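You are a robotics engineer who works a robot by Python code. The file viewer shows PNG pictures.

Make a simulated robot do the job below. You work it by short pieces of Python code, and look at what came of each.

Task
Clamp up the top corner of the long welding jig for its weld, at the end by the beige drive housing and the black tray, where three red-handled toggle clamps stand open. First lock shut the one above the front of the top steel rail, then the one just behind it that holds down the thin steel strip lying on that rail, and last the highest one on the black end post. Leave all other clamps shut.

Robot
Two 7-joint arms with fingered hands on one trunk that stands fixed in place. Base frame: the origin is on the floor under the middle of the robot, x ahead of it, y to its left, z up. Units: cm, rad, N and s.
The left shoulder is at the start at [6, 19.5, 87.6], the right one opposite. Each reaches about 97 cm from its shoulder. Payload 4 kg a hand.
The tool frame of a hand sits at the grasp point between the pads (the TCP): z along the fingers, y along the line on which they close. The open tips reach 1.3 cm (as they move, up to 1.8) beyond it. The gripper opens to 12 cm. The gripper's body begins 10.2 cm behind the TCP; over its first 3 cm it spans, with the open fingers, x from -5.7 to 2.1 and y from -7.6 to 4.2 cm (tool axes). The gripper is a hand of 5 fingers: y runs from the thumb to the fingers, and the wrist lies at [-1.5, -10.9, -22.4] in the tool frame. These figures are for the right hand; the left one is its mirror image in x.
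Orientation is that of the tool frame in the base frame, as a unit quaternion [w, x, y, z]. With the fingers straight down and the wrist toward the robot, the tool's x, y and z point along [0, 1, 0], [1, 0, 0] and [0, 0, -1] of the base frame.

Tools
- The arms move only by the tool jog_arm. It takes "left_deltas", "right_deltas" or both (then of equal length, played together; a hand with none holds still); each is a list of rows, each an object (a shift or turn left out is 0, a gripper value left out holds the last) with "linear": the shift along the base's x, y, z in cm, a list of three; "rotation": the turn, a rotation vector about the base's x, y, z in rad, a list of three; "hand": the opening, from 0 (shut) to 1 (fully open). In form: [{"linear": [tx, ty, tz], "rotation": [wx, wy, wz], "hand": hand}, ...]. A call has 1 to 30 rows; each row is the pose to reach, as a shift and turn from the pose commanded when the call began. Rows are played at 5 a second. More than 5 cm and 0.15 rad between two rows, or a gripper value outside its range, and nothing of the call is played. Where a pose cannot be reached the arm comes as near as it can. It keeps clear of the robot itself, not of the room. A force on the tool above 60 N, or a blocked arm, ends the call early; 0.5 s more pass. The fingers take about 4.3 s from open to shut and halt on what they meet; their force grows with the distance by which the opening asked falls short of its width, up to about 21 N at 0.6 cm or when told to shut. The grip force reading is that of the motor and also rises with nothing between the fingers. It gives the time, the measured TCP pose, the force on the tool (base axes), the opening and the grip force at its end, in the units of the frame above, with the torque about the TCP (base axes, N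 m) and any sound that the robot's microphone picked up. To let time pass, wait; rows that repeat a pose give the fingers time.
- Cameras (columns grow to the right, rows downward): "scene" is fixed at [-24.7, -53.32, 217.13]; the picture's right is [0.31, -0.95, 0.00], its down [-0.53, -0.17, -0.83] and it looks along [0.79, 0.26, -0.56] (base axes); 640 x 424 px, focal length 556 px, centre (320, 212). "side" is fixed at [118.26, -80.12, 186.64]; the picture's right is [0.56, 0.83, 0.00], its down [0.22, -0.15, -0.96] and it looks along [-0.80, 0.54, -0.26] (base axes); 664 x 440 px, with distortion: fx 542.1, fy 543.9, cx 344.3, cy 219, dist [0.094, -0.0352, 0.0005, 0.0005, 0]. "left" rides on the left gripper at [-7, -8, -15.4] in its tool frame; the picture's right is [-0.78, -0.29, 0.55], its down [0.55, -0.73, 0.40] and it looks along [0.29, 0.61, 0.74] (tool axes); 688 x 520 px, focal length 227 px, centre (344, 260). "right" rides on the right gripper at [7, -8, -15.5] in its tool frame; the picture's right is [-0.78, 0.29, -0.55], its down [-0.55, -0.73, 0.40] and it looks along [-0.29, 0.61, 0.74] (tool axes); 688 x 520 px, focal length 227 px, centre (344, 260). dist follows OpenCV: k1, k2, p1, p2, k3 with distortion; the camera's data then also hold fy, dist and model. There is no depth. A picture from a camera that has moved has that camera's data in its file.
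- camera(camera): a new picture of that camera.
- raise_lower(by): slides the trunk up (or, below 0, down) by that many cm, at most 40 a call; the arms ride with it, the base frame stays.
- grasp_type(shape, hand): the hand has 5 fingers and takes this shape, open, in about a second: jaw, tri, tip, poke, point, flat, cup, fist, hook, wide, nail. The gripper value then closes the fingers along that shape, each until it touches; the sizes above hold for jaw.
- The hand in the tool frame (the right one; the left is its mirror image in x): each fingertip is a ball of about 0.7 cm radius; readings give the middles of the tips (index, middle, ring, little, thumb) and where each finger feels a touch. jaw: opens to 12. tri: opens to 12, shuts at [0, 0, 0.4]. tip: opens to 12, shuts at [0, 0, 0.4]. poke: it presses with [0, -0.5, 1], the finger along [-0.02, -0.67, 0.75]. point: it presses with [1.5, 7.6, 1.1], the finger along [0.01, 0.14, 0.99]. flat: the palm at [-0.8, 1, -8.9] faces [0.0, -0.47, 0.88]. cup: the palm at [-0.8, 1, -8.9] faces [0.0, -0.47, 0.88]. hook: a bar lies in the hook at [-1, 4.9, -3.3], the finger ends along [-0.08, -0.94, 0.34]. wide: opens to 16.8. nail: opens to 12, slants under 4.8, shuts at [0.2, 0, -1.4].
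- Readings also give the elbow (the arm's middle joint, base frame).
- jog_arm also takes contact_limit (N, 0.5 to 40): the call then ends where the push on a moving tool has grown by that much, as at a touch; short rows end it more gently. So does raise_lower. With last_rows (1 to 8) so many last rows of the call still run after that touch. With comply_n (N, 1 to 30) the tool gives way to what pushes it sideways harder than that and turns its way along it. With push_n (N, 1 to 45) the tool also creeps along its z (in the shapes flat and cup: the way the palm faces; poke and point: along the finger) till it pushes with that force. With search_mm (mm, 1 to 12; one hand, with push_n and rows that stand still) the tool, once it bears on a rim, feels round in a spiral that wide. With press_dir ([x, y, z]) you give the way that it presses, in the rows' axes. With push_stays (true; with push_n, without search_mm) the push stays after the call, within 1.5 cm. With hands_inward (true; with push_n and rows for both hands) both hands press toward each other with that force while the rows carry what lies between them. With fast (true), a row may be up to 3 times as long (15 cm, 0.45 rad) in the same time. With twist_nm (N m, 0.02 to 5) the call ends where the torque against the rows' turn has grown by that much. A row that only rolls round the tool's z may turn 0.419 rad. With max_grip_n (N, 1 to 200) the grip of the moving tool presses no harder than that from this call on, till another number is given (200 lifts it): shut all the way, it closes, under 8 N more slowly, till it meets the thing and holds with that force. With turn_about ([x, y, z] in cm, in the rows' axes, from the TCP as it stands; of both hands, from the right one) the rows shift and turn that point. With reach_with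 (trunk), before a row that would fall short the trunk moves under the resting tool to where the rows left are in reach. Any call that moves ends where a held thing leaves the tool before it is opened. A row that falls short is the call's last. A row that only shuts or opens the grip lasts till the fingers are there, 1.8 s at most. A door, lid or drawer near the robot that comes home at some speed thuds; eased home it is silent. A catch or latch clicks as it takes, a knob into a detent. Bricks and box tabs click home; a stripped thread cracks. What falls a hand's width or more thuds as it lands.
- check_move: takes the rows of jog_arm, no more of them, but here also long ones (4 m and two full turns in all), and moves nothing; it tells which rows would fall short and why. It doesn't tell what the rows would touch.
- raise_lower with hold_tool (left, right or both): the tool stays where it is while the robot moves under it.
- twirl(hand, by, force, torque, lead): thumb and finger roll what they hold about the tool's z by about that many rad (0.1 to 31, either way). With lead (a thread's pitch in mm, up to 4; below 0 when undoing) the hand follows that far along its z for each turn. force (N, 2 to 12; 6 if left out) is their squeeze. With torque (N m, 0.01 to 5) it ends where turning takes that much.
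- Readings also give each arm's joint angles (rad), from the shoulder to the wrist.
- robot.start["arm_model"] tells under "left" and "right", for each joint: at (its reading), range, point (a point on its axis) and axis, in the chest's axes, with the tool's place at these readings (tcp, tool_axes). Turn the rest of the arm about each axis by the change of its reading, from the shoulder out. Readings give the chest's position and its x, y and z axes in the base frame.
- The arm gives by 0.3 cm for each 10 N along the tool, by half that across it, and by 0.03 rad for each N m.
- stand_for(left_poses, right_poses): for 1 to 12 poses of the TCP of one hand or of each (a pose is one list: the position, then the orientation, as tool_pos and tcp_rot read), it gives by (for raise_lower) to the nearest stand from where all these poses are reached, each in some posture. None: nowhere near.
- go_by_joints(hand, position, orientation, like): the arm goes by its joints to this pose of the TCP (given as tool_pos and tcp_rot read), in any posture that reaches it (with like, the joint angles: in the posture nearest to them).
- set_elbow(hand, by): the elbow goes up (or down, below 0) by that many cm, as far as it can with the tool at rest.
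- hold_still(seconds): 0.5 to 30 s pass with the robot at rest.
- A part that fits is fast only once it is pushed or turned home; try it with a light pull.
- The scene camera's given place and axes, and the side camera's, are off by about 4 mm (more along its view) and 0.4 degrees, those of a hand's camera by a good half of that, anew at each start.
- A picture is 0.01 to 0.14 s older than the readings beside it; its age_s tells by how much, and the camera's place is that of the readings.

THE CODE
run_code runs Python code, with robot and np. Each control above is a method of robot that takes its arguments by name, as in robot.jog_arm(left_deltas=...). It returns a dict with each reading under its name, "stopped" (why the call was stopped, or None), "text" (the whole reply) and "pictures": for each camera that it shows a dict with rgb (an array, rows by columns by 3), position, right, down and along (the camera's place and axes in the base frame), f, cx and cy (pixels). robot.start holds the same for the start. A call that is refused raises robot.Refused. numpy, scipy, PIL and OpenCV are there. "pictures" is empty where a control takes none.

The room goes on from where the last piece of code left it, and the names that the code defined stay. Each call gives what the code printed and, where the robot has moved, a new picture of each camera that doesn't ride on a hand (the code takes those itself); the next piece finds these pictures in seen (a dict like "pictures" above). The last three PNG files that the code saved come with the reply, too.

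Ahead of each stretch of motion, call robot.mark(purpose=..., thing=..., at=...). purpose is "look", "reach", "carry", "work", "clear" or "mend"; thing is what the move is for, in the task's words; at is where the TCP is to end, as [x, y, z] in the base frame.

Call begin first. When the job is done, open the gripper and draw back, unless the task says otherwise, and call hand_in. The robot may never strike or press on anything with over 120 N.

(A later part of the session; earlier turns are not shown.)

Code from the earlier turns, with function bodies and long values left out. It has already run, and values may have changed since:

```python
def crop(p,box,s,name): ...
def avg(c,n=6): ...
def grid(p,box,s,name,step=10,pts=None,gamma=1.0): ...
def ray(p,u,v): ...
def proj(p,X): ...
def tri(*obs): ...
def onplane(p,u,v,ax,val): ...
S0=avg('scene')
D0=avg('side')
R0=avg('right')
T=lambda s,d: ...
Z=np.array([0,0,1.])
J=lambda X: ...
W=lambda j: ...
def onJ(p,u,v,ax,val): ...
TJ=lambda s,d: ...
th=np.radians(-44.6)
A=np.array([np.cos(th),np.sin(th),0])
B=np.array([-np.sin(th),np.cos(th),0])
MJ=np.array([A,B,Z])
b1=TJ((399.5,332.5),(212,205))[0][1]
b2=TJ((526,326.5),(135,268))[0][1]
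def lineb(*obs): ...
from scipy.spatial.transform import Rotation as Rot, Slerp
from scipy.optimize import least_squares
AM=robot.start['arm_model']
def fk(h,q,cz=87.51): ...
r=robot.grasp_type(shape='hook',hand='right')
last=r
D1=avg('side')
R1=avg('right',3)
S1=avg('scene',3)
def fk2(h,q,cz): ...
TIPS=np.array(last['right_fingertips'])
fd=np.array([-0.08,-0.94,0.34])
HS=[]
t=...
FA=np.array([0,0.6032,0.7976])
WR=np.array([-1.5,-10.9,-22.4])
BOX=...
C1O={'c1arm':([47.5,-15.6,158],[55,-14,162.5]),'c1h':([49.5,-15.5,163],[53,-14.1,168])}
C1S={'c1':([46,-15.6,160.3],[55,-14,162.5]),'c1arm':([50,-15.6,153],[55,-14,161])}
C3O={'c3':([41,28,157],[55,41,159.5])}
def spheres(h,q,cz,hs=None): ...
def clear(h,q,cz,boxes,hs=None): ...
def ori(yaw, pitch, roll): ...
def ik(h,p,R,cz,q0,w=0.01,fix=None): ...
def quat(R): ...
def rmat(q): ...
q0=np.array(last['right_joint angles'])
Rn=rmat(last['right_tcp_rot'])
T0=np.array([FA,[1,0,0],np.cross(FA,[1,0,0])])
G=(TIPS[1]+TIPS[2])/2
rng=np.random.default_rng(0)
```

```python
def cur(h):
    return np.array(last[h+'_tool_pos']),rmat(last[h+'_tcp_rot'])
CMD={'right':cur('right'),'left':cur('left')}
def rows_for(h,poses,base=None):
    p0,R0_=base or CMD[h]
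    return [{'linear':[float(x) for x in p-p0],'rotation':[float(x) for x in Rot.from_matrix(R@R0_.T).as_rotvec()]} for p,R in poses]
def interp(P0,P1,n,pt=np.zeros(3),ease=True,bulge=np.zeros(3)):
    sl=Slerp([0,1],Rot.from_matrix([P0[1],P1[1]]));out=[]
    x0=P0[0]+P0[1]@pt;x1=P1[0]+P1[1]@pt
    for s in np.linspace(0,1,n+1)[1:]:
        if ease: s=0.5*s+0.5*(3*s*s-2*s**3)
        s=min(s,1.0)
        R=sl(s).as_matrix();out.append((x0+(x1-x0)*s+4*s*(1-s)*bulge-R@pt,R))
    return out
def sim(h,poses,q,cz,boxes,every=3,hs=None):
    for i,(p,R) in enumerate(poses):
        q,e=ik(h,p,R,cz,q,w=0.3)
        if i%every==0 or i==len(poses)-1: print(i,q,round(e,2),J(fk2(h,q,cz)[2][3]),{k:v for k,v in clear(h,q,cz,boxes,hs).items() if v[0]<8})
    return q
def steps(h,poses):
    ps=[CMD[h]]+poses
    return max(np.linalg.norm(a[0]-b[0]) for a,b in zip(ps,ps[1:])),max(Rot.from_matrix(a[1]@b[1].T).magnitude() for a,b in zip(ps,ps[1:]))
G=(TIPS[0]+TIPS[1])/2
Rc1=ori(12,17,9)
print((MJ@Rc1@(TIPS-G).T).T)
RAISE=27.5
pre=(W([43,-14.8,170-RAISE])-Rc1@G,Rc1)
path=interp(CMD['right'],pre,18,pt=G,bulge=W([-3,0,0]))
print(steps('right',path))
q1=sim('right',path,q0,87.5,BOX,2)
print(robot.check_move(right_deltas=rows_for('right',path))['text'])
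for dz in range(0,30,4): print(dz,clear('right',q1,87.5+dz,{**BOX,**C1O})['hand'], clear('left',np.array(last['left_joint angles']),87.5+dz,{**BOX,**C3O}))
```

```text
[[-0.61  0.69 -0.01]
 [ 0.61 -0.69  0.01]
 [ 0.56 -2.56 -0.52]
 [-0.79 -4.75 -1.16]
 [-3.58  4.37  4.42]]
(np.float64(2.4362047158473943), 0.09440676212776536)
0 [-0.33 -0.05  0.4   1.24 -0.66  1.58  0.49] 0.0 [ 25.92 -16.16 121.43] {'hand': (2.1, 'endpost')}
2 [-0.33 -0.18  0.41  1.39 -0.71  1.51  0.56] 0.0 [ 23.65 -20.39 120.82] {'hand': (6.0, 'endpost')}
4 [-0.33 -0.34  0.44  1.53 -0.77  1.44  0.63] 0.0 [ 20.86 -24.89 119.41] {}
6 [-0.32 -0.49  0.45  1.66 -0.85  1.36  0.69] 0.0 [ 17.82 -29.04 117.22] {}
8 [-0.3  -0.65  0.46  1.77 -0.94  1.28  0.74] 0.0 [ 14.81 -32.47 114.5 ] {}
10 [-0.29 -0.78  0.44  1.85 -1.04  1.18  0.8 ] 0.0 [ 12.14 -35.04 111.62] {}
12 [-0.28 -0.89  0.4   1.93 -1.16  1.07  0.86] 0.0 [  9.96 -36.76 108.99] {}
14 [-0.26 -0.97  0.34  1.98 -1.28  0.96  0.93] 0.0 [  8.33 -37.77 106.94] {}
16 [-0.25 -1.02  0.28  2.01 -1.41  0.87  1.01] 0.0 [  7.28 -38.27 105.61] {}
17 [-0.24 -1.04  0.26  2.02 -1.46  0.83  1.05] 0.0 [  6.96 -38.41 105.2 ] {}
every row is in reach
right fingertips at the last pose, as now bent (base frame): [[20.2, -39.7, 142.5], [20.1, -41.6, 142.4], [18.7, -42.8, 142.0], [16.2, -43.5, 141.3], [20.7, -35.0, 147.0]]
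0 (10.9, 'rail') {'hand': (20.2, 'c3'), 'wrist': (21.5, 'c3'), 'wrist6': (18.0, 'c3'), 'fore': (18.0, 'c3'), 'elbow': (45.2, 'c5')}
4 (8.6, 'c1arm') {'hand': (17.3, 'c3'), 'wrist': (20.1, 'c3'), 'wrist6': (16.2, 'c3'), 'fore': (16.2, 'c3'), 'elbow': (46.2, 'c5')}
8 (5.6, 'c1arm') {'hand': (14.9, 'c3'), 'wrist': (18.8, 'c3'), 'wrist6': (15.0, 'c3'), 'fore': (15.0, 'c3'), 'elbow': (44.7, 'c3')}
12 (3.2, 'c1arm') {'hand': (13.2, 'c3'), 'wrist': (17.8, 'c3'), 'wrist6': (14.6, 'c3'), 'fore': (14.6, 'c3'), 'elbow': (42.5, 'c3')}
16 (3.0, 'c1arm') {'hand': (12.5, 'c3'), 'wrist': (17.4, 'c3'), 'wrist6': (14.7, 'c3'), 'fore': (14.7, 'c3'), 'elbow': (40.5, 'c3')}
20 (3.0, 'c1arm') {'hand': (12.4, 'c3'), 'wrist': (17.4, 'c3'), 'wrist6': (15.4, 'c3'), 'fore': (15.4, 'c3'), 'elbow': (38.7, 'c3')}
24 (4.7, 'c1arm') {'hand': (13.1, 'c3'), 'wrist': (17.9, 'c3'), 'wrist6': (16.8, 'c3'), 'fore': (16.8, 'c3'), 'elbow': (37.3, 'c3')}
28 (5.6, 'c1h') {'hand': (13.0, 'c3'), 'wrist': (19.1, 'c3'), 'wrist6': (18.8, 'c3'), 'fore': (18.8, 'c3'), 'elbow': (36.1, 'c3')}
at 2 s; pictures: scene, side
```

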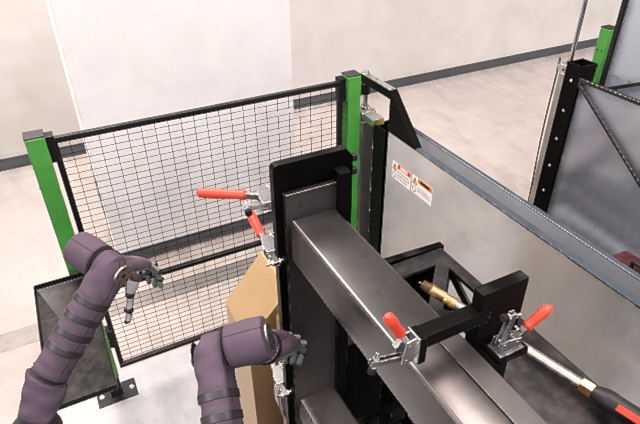

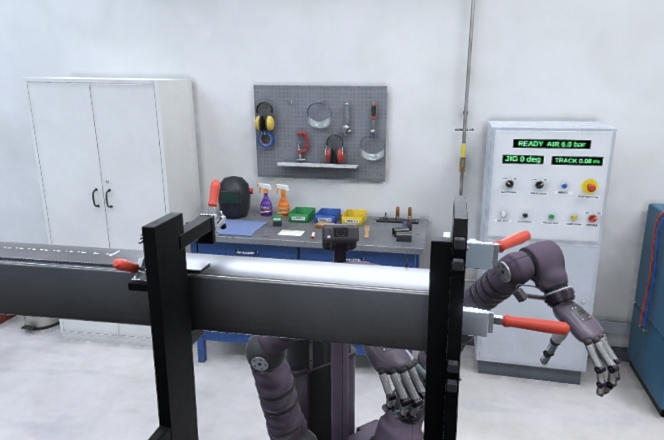

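```python
def show(r,h='right',pt=None):
    p,R=np.array(r[h+'_tool_pos']),rmat(r[h+'_tcp_rot'])
    print('stopped',r['stopped'],'F(jig)',J(r[h+'_ft_force']),'chest',r['chest position'][2])
    print('tips(jig)',[list(map(float,J(p+R@np.array(t)))) for t in r[h+'_fingertips']])
    o='left' if h=='right' else 'right'
    print('\n'.join(l for l in r['text'].split('\n') if not l.startswith((o+'_','chest','trunk'))))
def move(h,poses,**kw):
    global last
    last=robot.jog_arm(**{h+'_deltas':rows_for(h,poses)},**kw)
    CMD[h]=poses[-1] if not last['stopped'] else cur(h)
    show(last,h); print('cmd-meas',J(CMD[h][0]-cur(h)[0]))
    return last
pre=(W([42.5,-14.8,170-RAISE])-Rc1@G,Rc1)
robot.mark(purpose='reach',thing='red handle of the toggle clamp above the front of the top rail',at=[float(x) for x in W([52.6,-14.8,167.6])-Rc1@G])
move('right',interp(CMD['right'],pre,15,pt=G,bulge=W([-3,0,0])))
if not last['stopped'] and np.linalg.norm(cur('right')[0]-pre[0])<.6:
    last=robot.raise_lower(by=min(RAISE,last['trunk travel left (down, up)'][1]-.2)); show(last)
    CMD={'right':cur('right'),'left':cur('left')}
R2=avg('right',3);S2=avg('scene',3);D2=avg('side',3)
p,R=cur('right'); tp=[p+R@np.array(t) for t in last['right_fingertips']]
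key=[W(j) for j in [[50.15,-14.8,167.9],[52.49,-14.77,163.66],[53.7,-14.8,161.35],[48.36,-14.89,158.68],[76.3,-18.3,160.95]]]
grid(R2,(150,150,500,450),4,'a.png',step=20,pts=tp+key,gamma=.8)
grid(S2,(250,250,450,400),6,'b.png',pts=tp)
grid(D2,(170,130,330,260),7,'c.png',pts=tp)
```

```text
stopped None F(jig) [-0.35  0.64  0.  ] chest 87.55
tips(jig) [[41.7, -14.2, 142.16], [42.93, -15.59, 142.03], [42.58, -17.46, 141.36], [41.03, -19.62, 140.77], [38.73, -10.38, 146.7]]
clock: 5.2
right_tool_pos: [19.94, -39.54, 138.02]
right_tcp_rot: [0.466, 0.727, 0.371, 0.341]
right_ft_force: [0.2, 0.7, 0.0]
right_torque: [-0.01, 0.02, 0.01]
right_opening: 3.99
right_finger_force: 0.0
right_shape: hook
right_fingertips: [[0.64, 3.76, -1.63], [-1.02, 4.16, -0.88], [-2.82, 3.5, -1.51], [-4.58, 2.5, -3.33], [5.72, 6.72, -4.7]]
right_joint angles: [-0.239, -1.056, 0.271, 2.032, -1.445, 0.84, 1.044]
right_elbow: [-22.23, -32.11, 104.86]
right joints allow a turn about the tool's z of: [2.618, -2.269]
cmd-meas [0.18 0.09 0.33]
stopped None F(jig) [ 0.14 -0.    0.8 ] chest 114.91
tips(jig) [[41.68, -14.12, 169.62], [42.92, -15.51, 169.49], [42.57, -17.38, 168.82], [41.02, -19.54, 168.23], [38.72, -10.3, 174.16]]
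clock: 9.0
right_tool_pos: [19.99, -39.47, 165.48]
right_tcp_rot: [0.466, 0.727, 0.371, 0.341]
right_ft_force: [0.1, -0.1, 0.8]
right_torque: [0.02, 0.03, 0.03]
right_opening: 3.99
right_finger_force: 0.1
right_shape: hook
right_fingertips: [[0.64, 3.76, -1.63], [-1.02, 4.16, -0.88], [-2.82, 3.5, -1.51], [-4.58, 2.5, -3.33], [5.72, 6.72, -4.7]]
right_joint angles: [-0.243, -1.058, 0.271, 2.037, -1.449, 0.843, 1.047]
right_elbow: [-22.26, -32.15, 132.2]
at 9 s; pictures: scene, side, a.png, b.png, c.png
```

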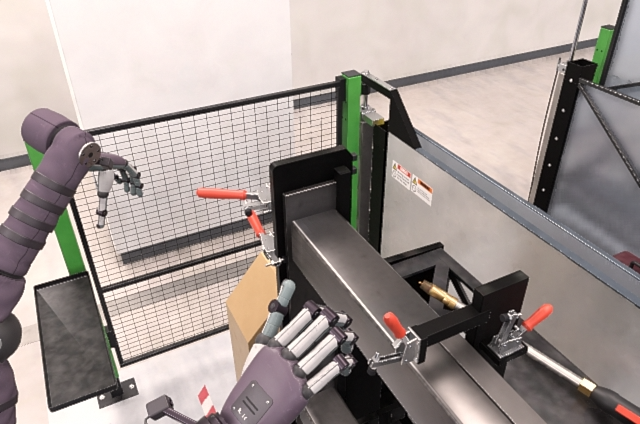

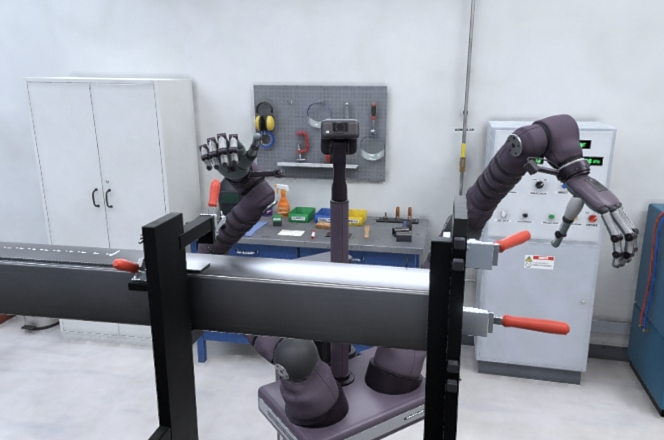

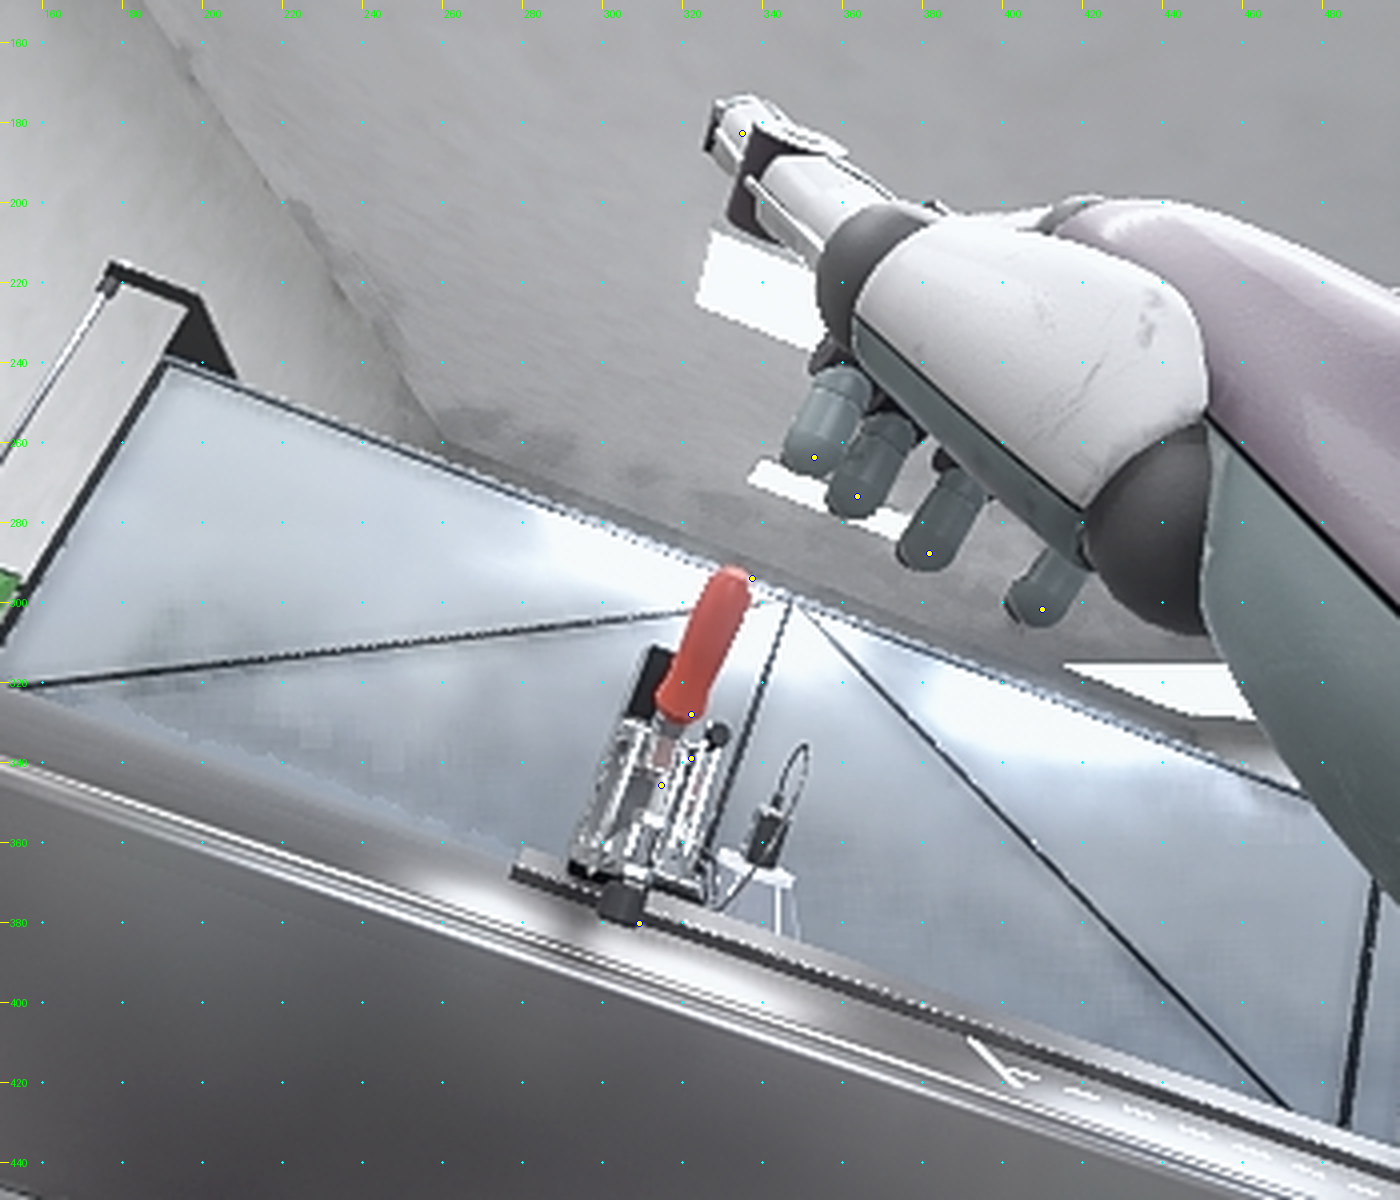

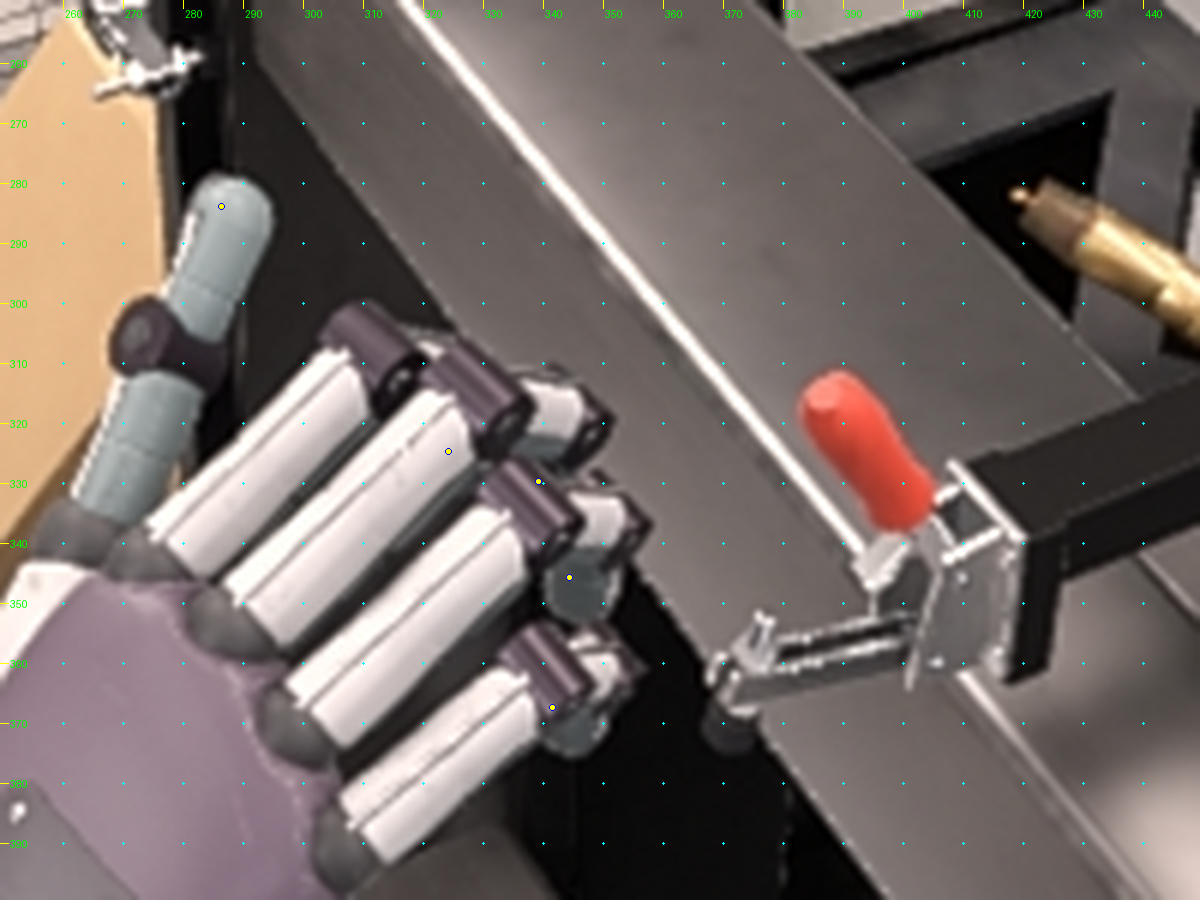

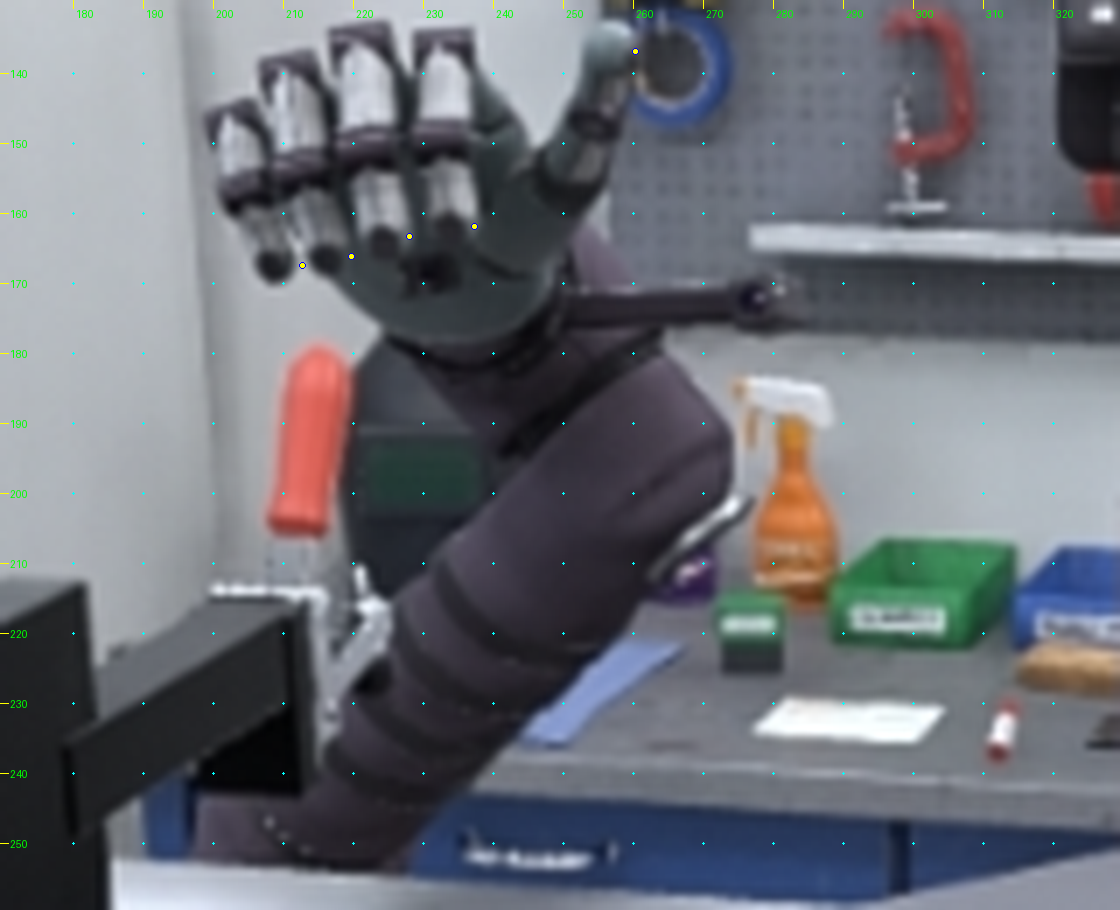

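```python
for i,s,d in [(4,(288,285.5),(256,136.3)),(2,(346.3,347.5),(215.7,166)),(3,(344.3,369.7),(208.5,167.2))]:
    print(J(tp[i])-TJ(s,d)[0],TJ(s,d)[1])
print('cam',J(R2['position']))
print('tip',onJ(R2,333.2,291,0,50.0),'base',onJ(R2,318.8,327.5,0,52.3),'pad',onJ(R2,304.5,377.5,0,48.2),'c2 pad',onJ(R2,329,333,0,66.7))
for i,uv in enumerate([(351.5,261.5),(362.3,272.5),(380.2,285.8),(408,299.3)]):
    print(J(tp[i]),onJ(R2,*uv,0,J(tp[i])[0]))
L2=avg('left',3)
grid(R2,(280,235,430,390),8,'a.png',pts=tp,gamma=.8)
grid(L2,(0,0,688,520),2,'b.png',step=20,gamma=.8)
```

```text
[ 0.03  0.74 -0.19] 0.16
[-0.06  0.61 -0.09] 0.18
[-0.1   0.67 -0.1 ] 0.15
cam [ 23.47 -11.49 164.3 ]
tip [ 50.   -14.17 168.04] base [ 52.3  -14.31 163.59] pad [ 48.2  -14.31 158.81] c2 pad [ 66.7  -17.83 162.95]
[ 41.68 -14.12 169.62] [ 41.68 -13.91 169.75]
[ 42.92 -15.51 169.49] [ 42.92 -15.34 169.55]
[ 42.57 -17.38 168.82] [ 42.57 -17.18 168.93]
[ 41.02 -19.54 168.23] [ 41.02 -19.3  168.37]
at 9 s; pictures: a.png, b.png
```

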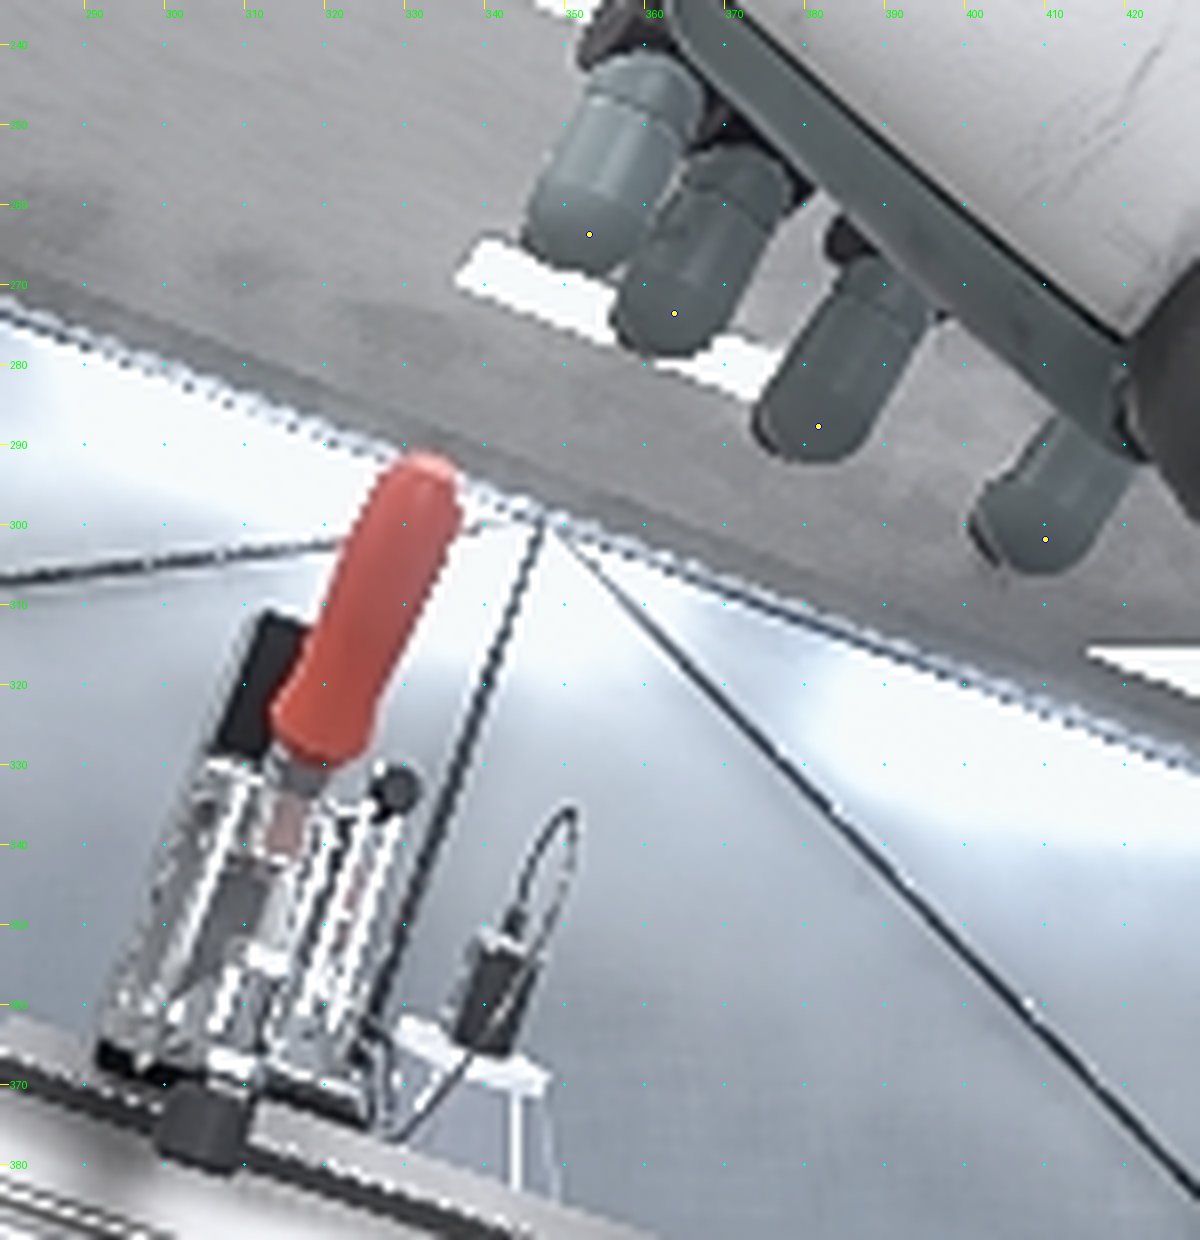

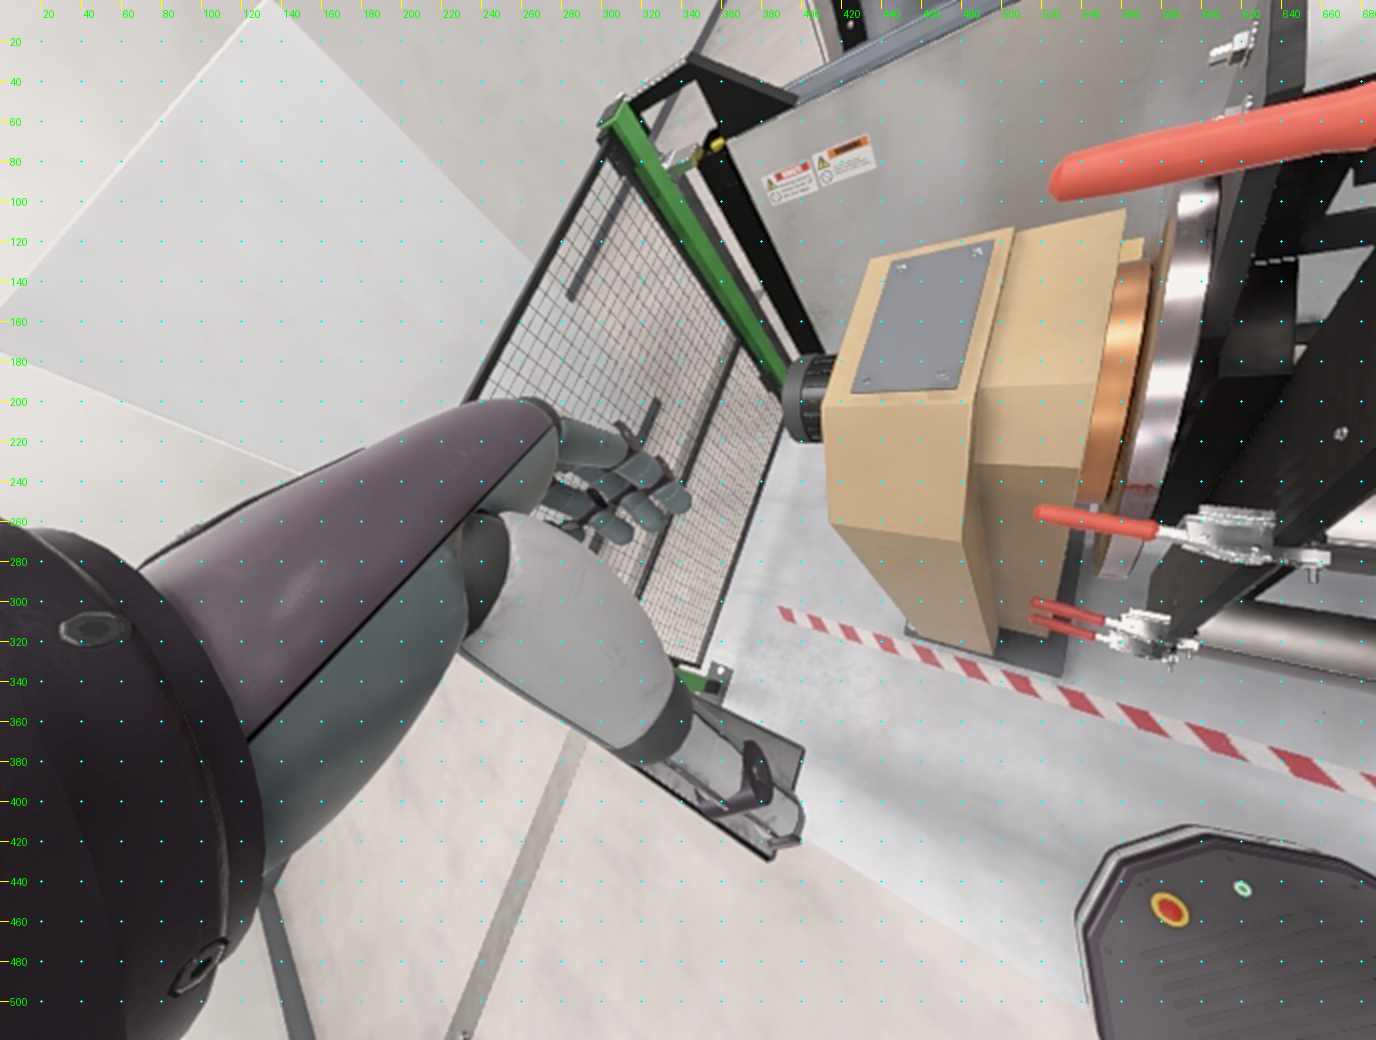

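```python
from scipy.interpolate import CubicSpline
G=np.mean(last['right_fingertips'][:2],0)
PV1=np.array([53.65,-14.3,161.25])
def g1(deg,r=5.6,d=1.35):
    t=np.radians(deg);u=np.array([-np.sin(t),0,np.cos(t)]);n=np.array([np.cos(t),0,np.sin(t)])
    return PV1+r*u+d*n+np.array([0.6*max(0,np.cos(t)),0,0])
def spl(pts,n):
    pts=np.array(pts,float);s=np.r_[0,np.cumsum(np.sqrt(np.linalg.norm(np.diff(pts[:,:3],axis=0),axis=1)))]
    return CubicSpline(s/s[-1],pts,bc_type='natural')(np.linspace(0,1,n+1)[1:])
p,R=CMD['right'];g0=J(p+R@G)
pts=spl([g0,[49.5,-14.4,170.1],[52.8,-14.3,169.2],[53.2,-14.3,167.1]],9);print(pts)
robot.mark(purpose='reach',thing='red handle of the toggle clamp above the front of the top rail',at=[float(x) for x in W(pts[-1])-Rc1@G])
move('right',[(W(x)-Rc1@G,Rc1) for x in pts])
def look(h='right',sb=(320,250,470,400),db=(160,130,290,260),hb=(290,210,440,380)):
    global Hn,Sn,Dn,tp
    Hn=avg(h,2);Sn=avg('scene',3);Dn=avg('side',3)
    p,R=cur(h); tp=[p+R@np.array(t) for t in last[h+'_fingertips']]
    for im,b,n in [(Hn,hb,'a.png'),(Sn,sb,'b.png'),(Dn,db,'c.png')]:
        grid(im,b,max(1,1000//max(b[2]-b[0],b[3]-b[1])),n,gamma=.8,step=10 if b[2]-b[0]<260 else 20)
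look()
```

```text
[[ 44.18 -14.69 169.78]
 [ 46.02 -14.58 169.96]
 [ 47.79 -14.48 170.08]
 [ 49.45 -14.4  170.1 ]
 [ 50.94 -14.35 169.99]
 [ 52.15 -14.31 169.66]
 [ 52.9  -14.3  169.06]
 [ 53.18 -14.3  168.16]
 [ 53.2  -14.3  167.1 ]]
stopped None F(jig) [-0.14  0.    0.6 ] chest 115.14
tips(jig) [[52.46, -13.75, 167.37], [53.7, -15.14, 167.24], [53.34, -17.01, 166.56], [51.78, -19.16, 165.98], [49.53, -9.92, 171.93]]
clock: 12.1
right_tool_pos: [27.91, -46.76, 163.23]
right_tcp_rot: [0.464, 0.729, 0.371, 0.34]
right_ft_force: [-0.1, 0.1, 0.6]
right_torque: [0.02, 0.0, 0.0]
right_opening: 3.99
right_finger_force: 0.1
right_shape: hook
right_fingertips: [[0.64, 3.76, -1.63], [-1.02, 4.16, -0.88], [-2.82, 3.5, -1.51], [-4.58, 2.5, -3.33], [5.72, 6.72, -4.7]]
right_joint angles: [-0.264, -0.967, -0.01, 2.073, -1.745, 0.621, 1.239]
right_elbow: [-19.88, -34.22, 134.44]
right joints allow a turn about the tool's z of: [2.967, -2.618]
cmd-meas [ 0.13  0.14 -0.21]
at 12 s; pictures: scene, side, a.png, b.png, c.png
```

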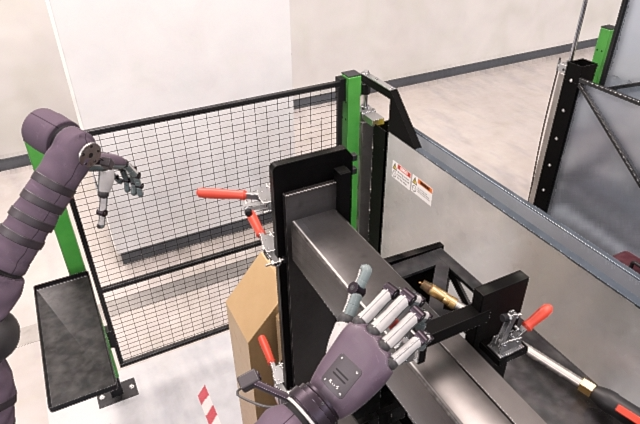

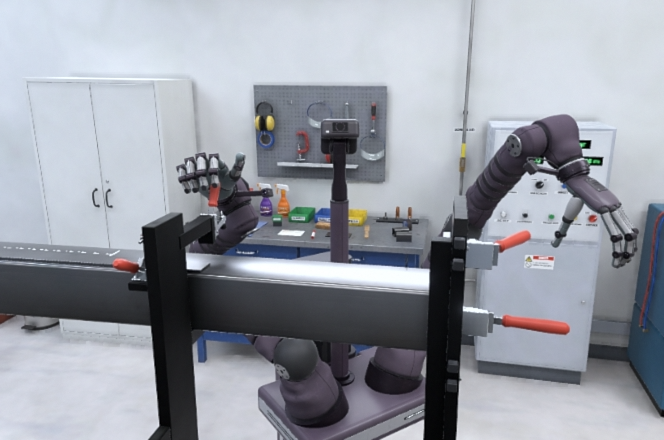

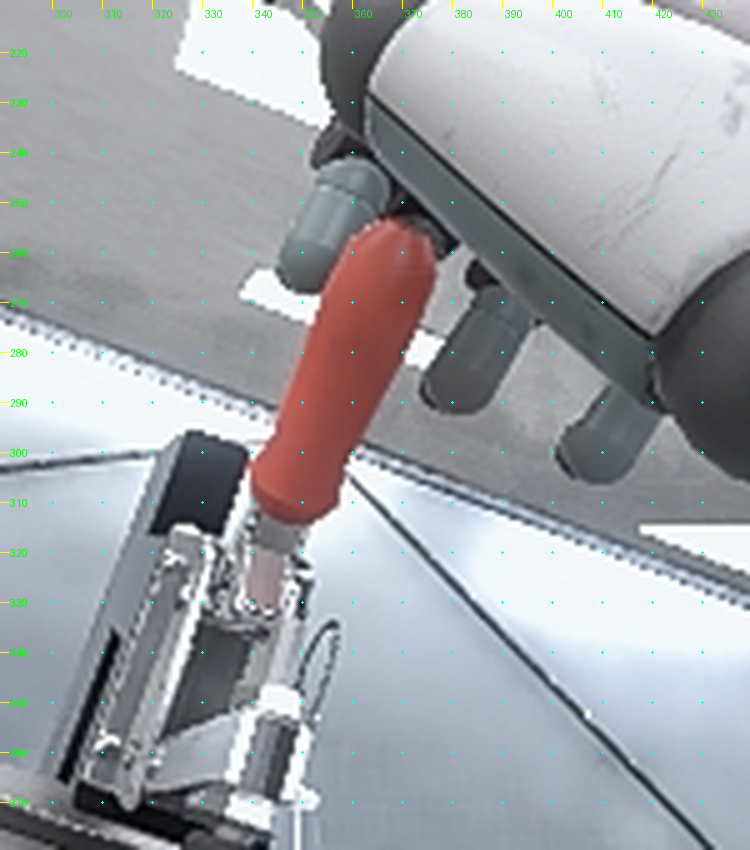

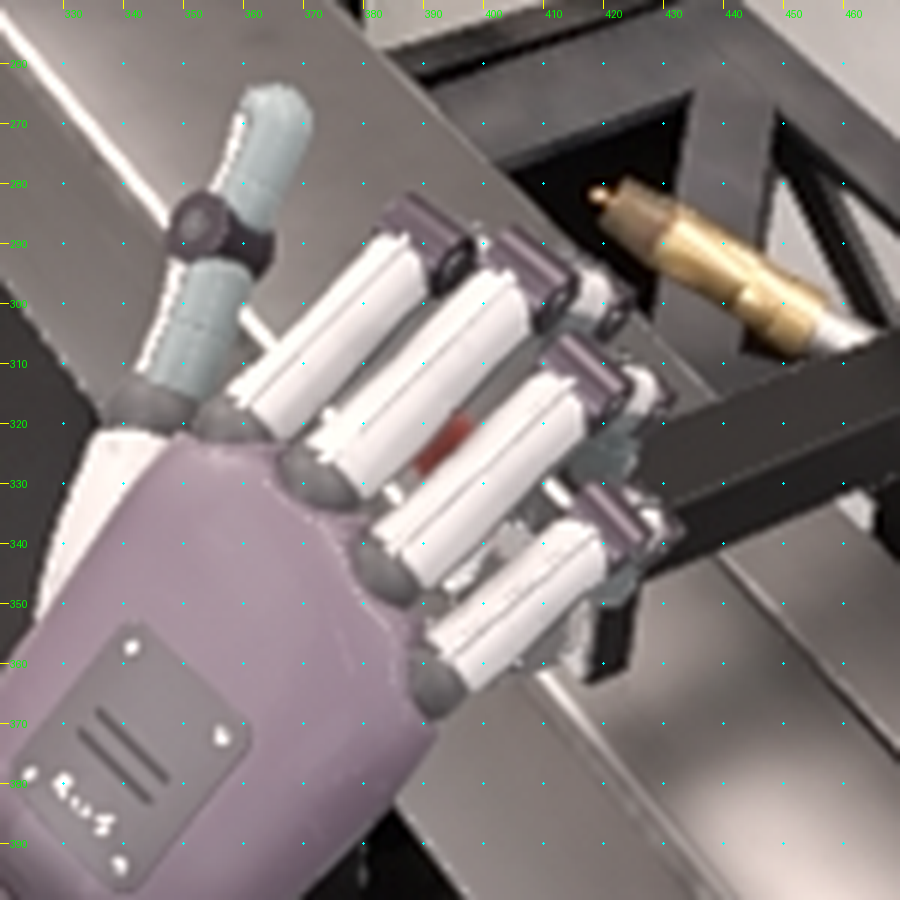

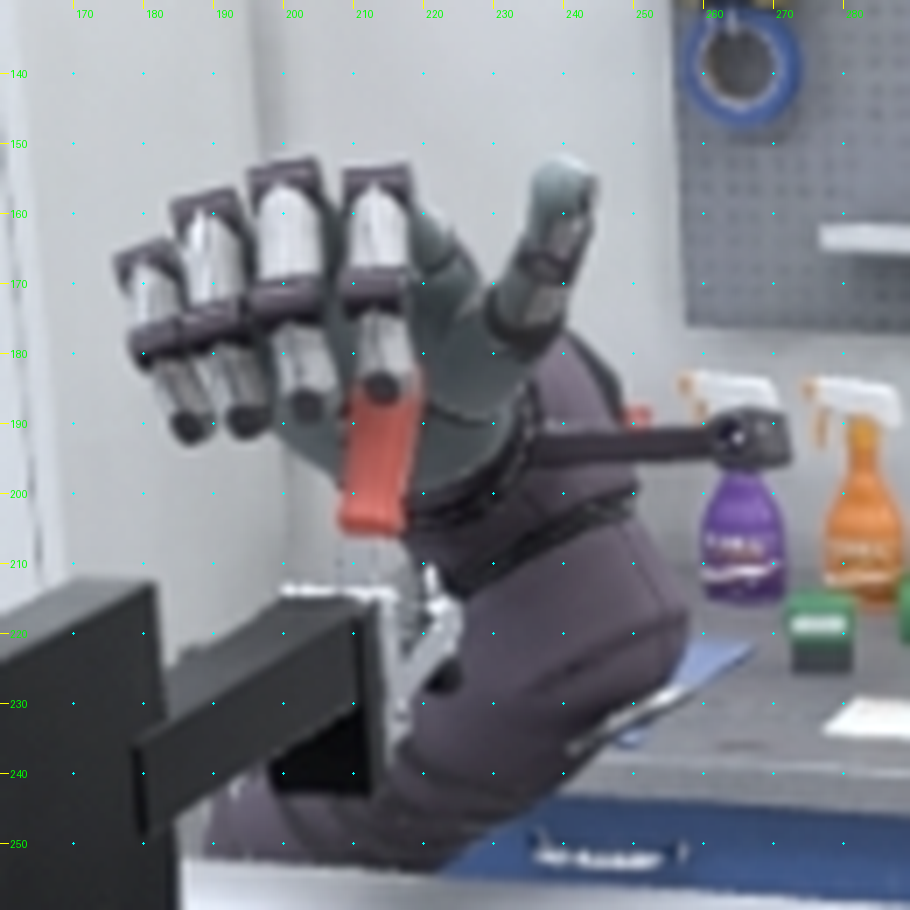

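```python
print('tip',onJ(Hn,368,254,0,50.0),'base',onJ(Hn,348.5,308,0,52.3))
robot.mark(purpose='work',thing='toggle clamp above the front of the top rail: pull its handle shut',at=[float(x) for x in W(g1(92))-Rc1@G])
PV1[1]=-14.35
move('right',[(W(g1(t))-Rc1@G,Rc1) for t in np.linspace(30,90,13)],contact_limit=25)
look(sb=(300,280,450,424),db=(160,150,290,280))
```

```text
tip [ 50.   -14.04 167.66] base [ 52.3  -14.42 163.65]
stopped None F(jig) [-0.36 -1.06  1.5 ] chest 115.15
tips(jig) [[47.27, -13.58, 162.98], [48.68, -15.12, 162.84], [48.26, -17.03, 162.06], [46.7, -19.19, 161.48], [44.43, -9.94, 167.4]]
clock: 15.6
right_tool_pos: [24.28, -43.22, 158.72]
right_tcp_rot: [0.466, 0.728, 0.371, 0.34]
right_ft_force: [-1.0, -0.5, 1.5]
right_torque: [0.03, 0.0, 0.03]
right_opening: 3.99
right_finger_force: 0.1
right_shape: hook
right_fingertips: [[0.87, 3.82, -1.71], [-0.98, 4.28, -0.84], [-2.82, 3.5, -1.51], [-4.58, 2.5, -3.33], [5.72, 6.72, -4.7]]
right_touch: [[0.28, 3.34, -1.17], [-0.61, 3.89, -0.09], -, -, -]
right_joint angles: [-0.244, -1.138, 0.066, 2.26, -1.703, 0.665, 1.255]
right_elbow: [-23.55, -31.95, 129.72]
right joints allow a turn about the tool's z of: [3.316, -3.665]
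cmd-meas [ 0.05  0.12 -0.2 ]
at 16 s; pictures: scene, side, a.png, b.png, c.png
```

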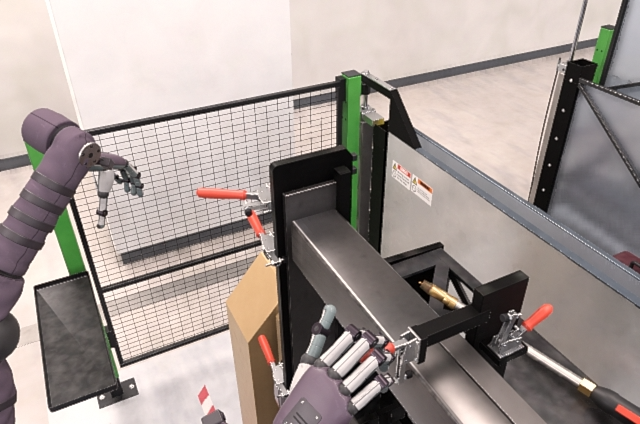

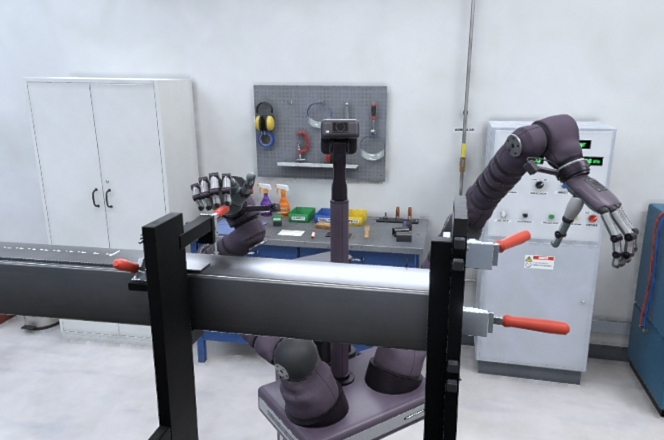

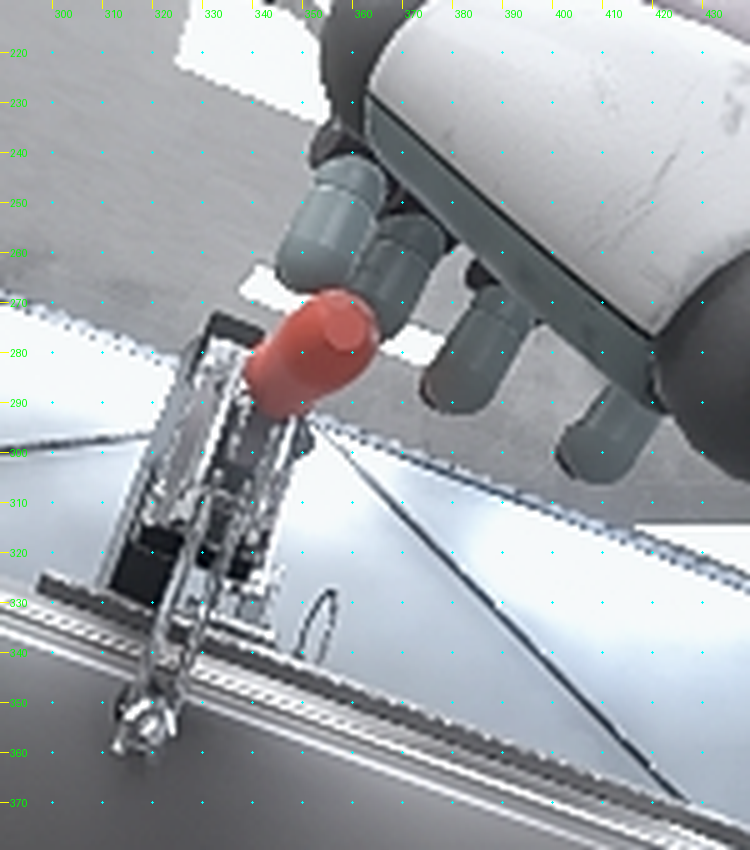

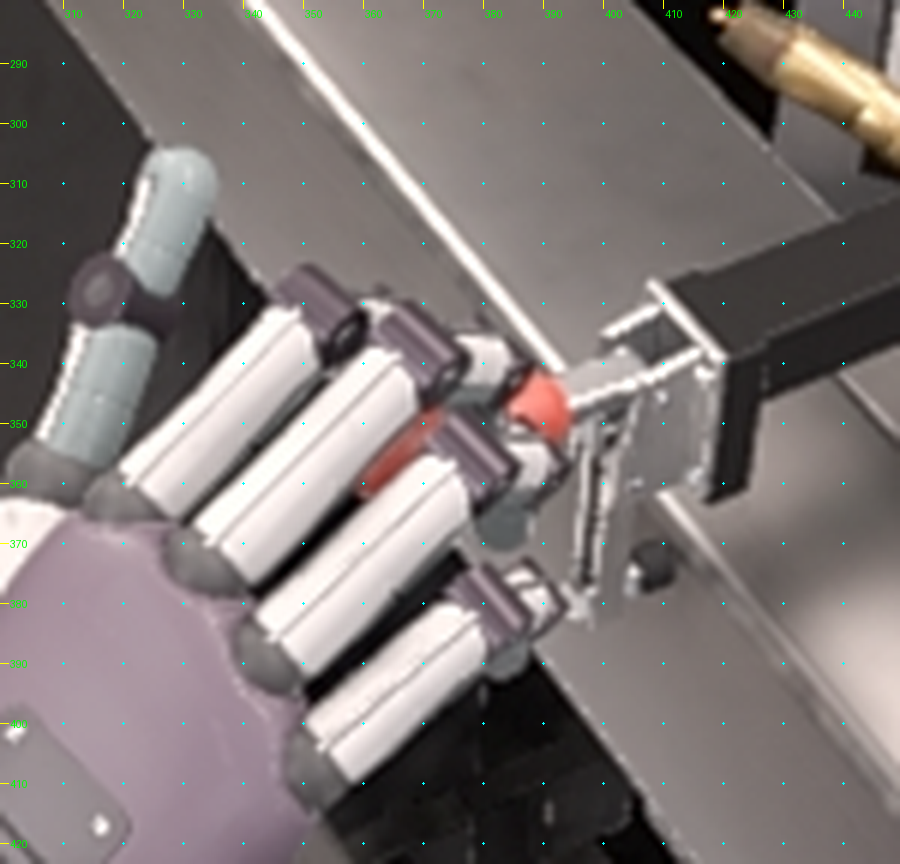

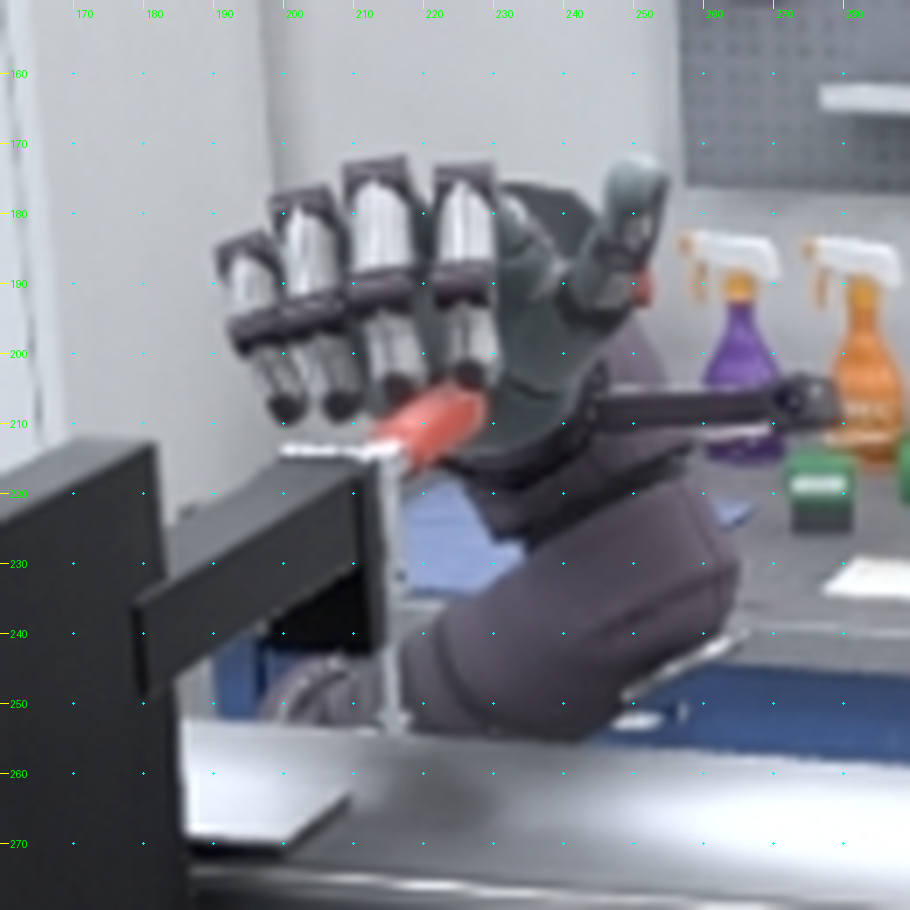

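```python
x=onJ(Hn,358.3,275.3,0,46.25);print('tip',x,np.degrees(np.arctan2(PV1[0]-x[0],x[2]-PV1[2])))
move('right',[(W(g1(t))-Rc1@G,Rc1) for t in np.linspace(93,102,4)],contact_limit=22)
look(sb=(300,280,450,424),db=(160,150,290,280))
```

```text
tip [ 46.25 -14.2  161.91] 84.90332153522507
stopped None F(jig) [ 4.32  1.03 20.5 ] chest 115.16
tips(jig) [[47.08, -13.38, 162.79], [48.5, -15.12, 162.69], [47.83, -16.87, 161.52], [46.27, -19.03, 160.93], [43.97, -9.75, 166.81]]
clock: 17.0
right_tool_pos: [24.1, -42.83, 158.16]
right_tcp_rot: [0.469, 0.726, 0.371, 0.339]
right_ft_force: [3.8, -2.3, 20.5]
right_torque: [-0.11, 0.07, -0.02]
right_opening: 3.99
right_finger_force: 0.1
right_shape: hook
right_fingertips: [[0.89, 4.26, -1.61], [-1.14, 4.75, -0.79], [-2.82, 3.5, -1.51], [-4.58, 2.5, -3.33], [5.72, 6.72, -4.7]]
right_touch: [[0.44, 3.85, -1.02], [-0.71, 4.48, -0.1], -, -, -]
right_joint angles: [-0.246, -1.159, 0.061, 2.288, -1.726, 0.66, 1.271]
right_elbow: [-23.83, -32.1, 129.13]
right joints allow a turn about the tool's z of: [3.316, -3.84]
cmd-meas [ 0.29 -0.04 -0.83]
at 17 s; pictures: scene, side, a.png, b.png, c.png
```

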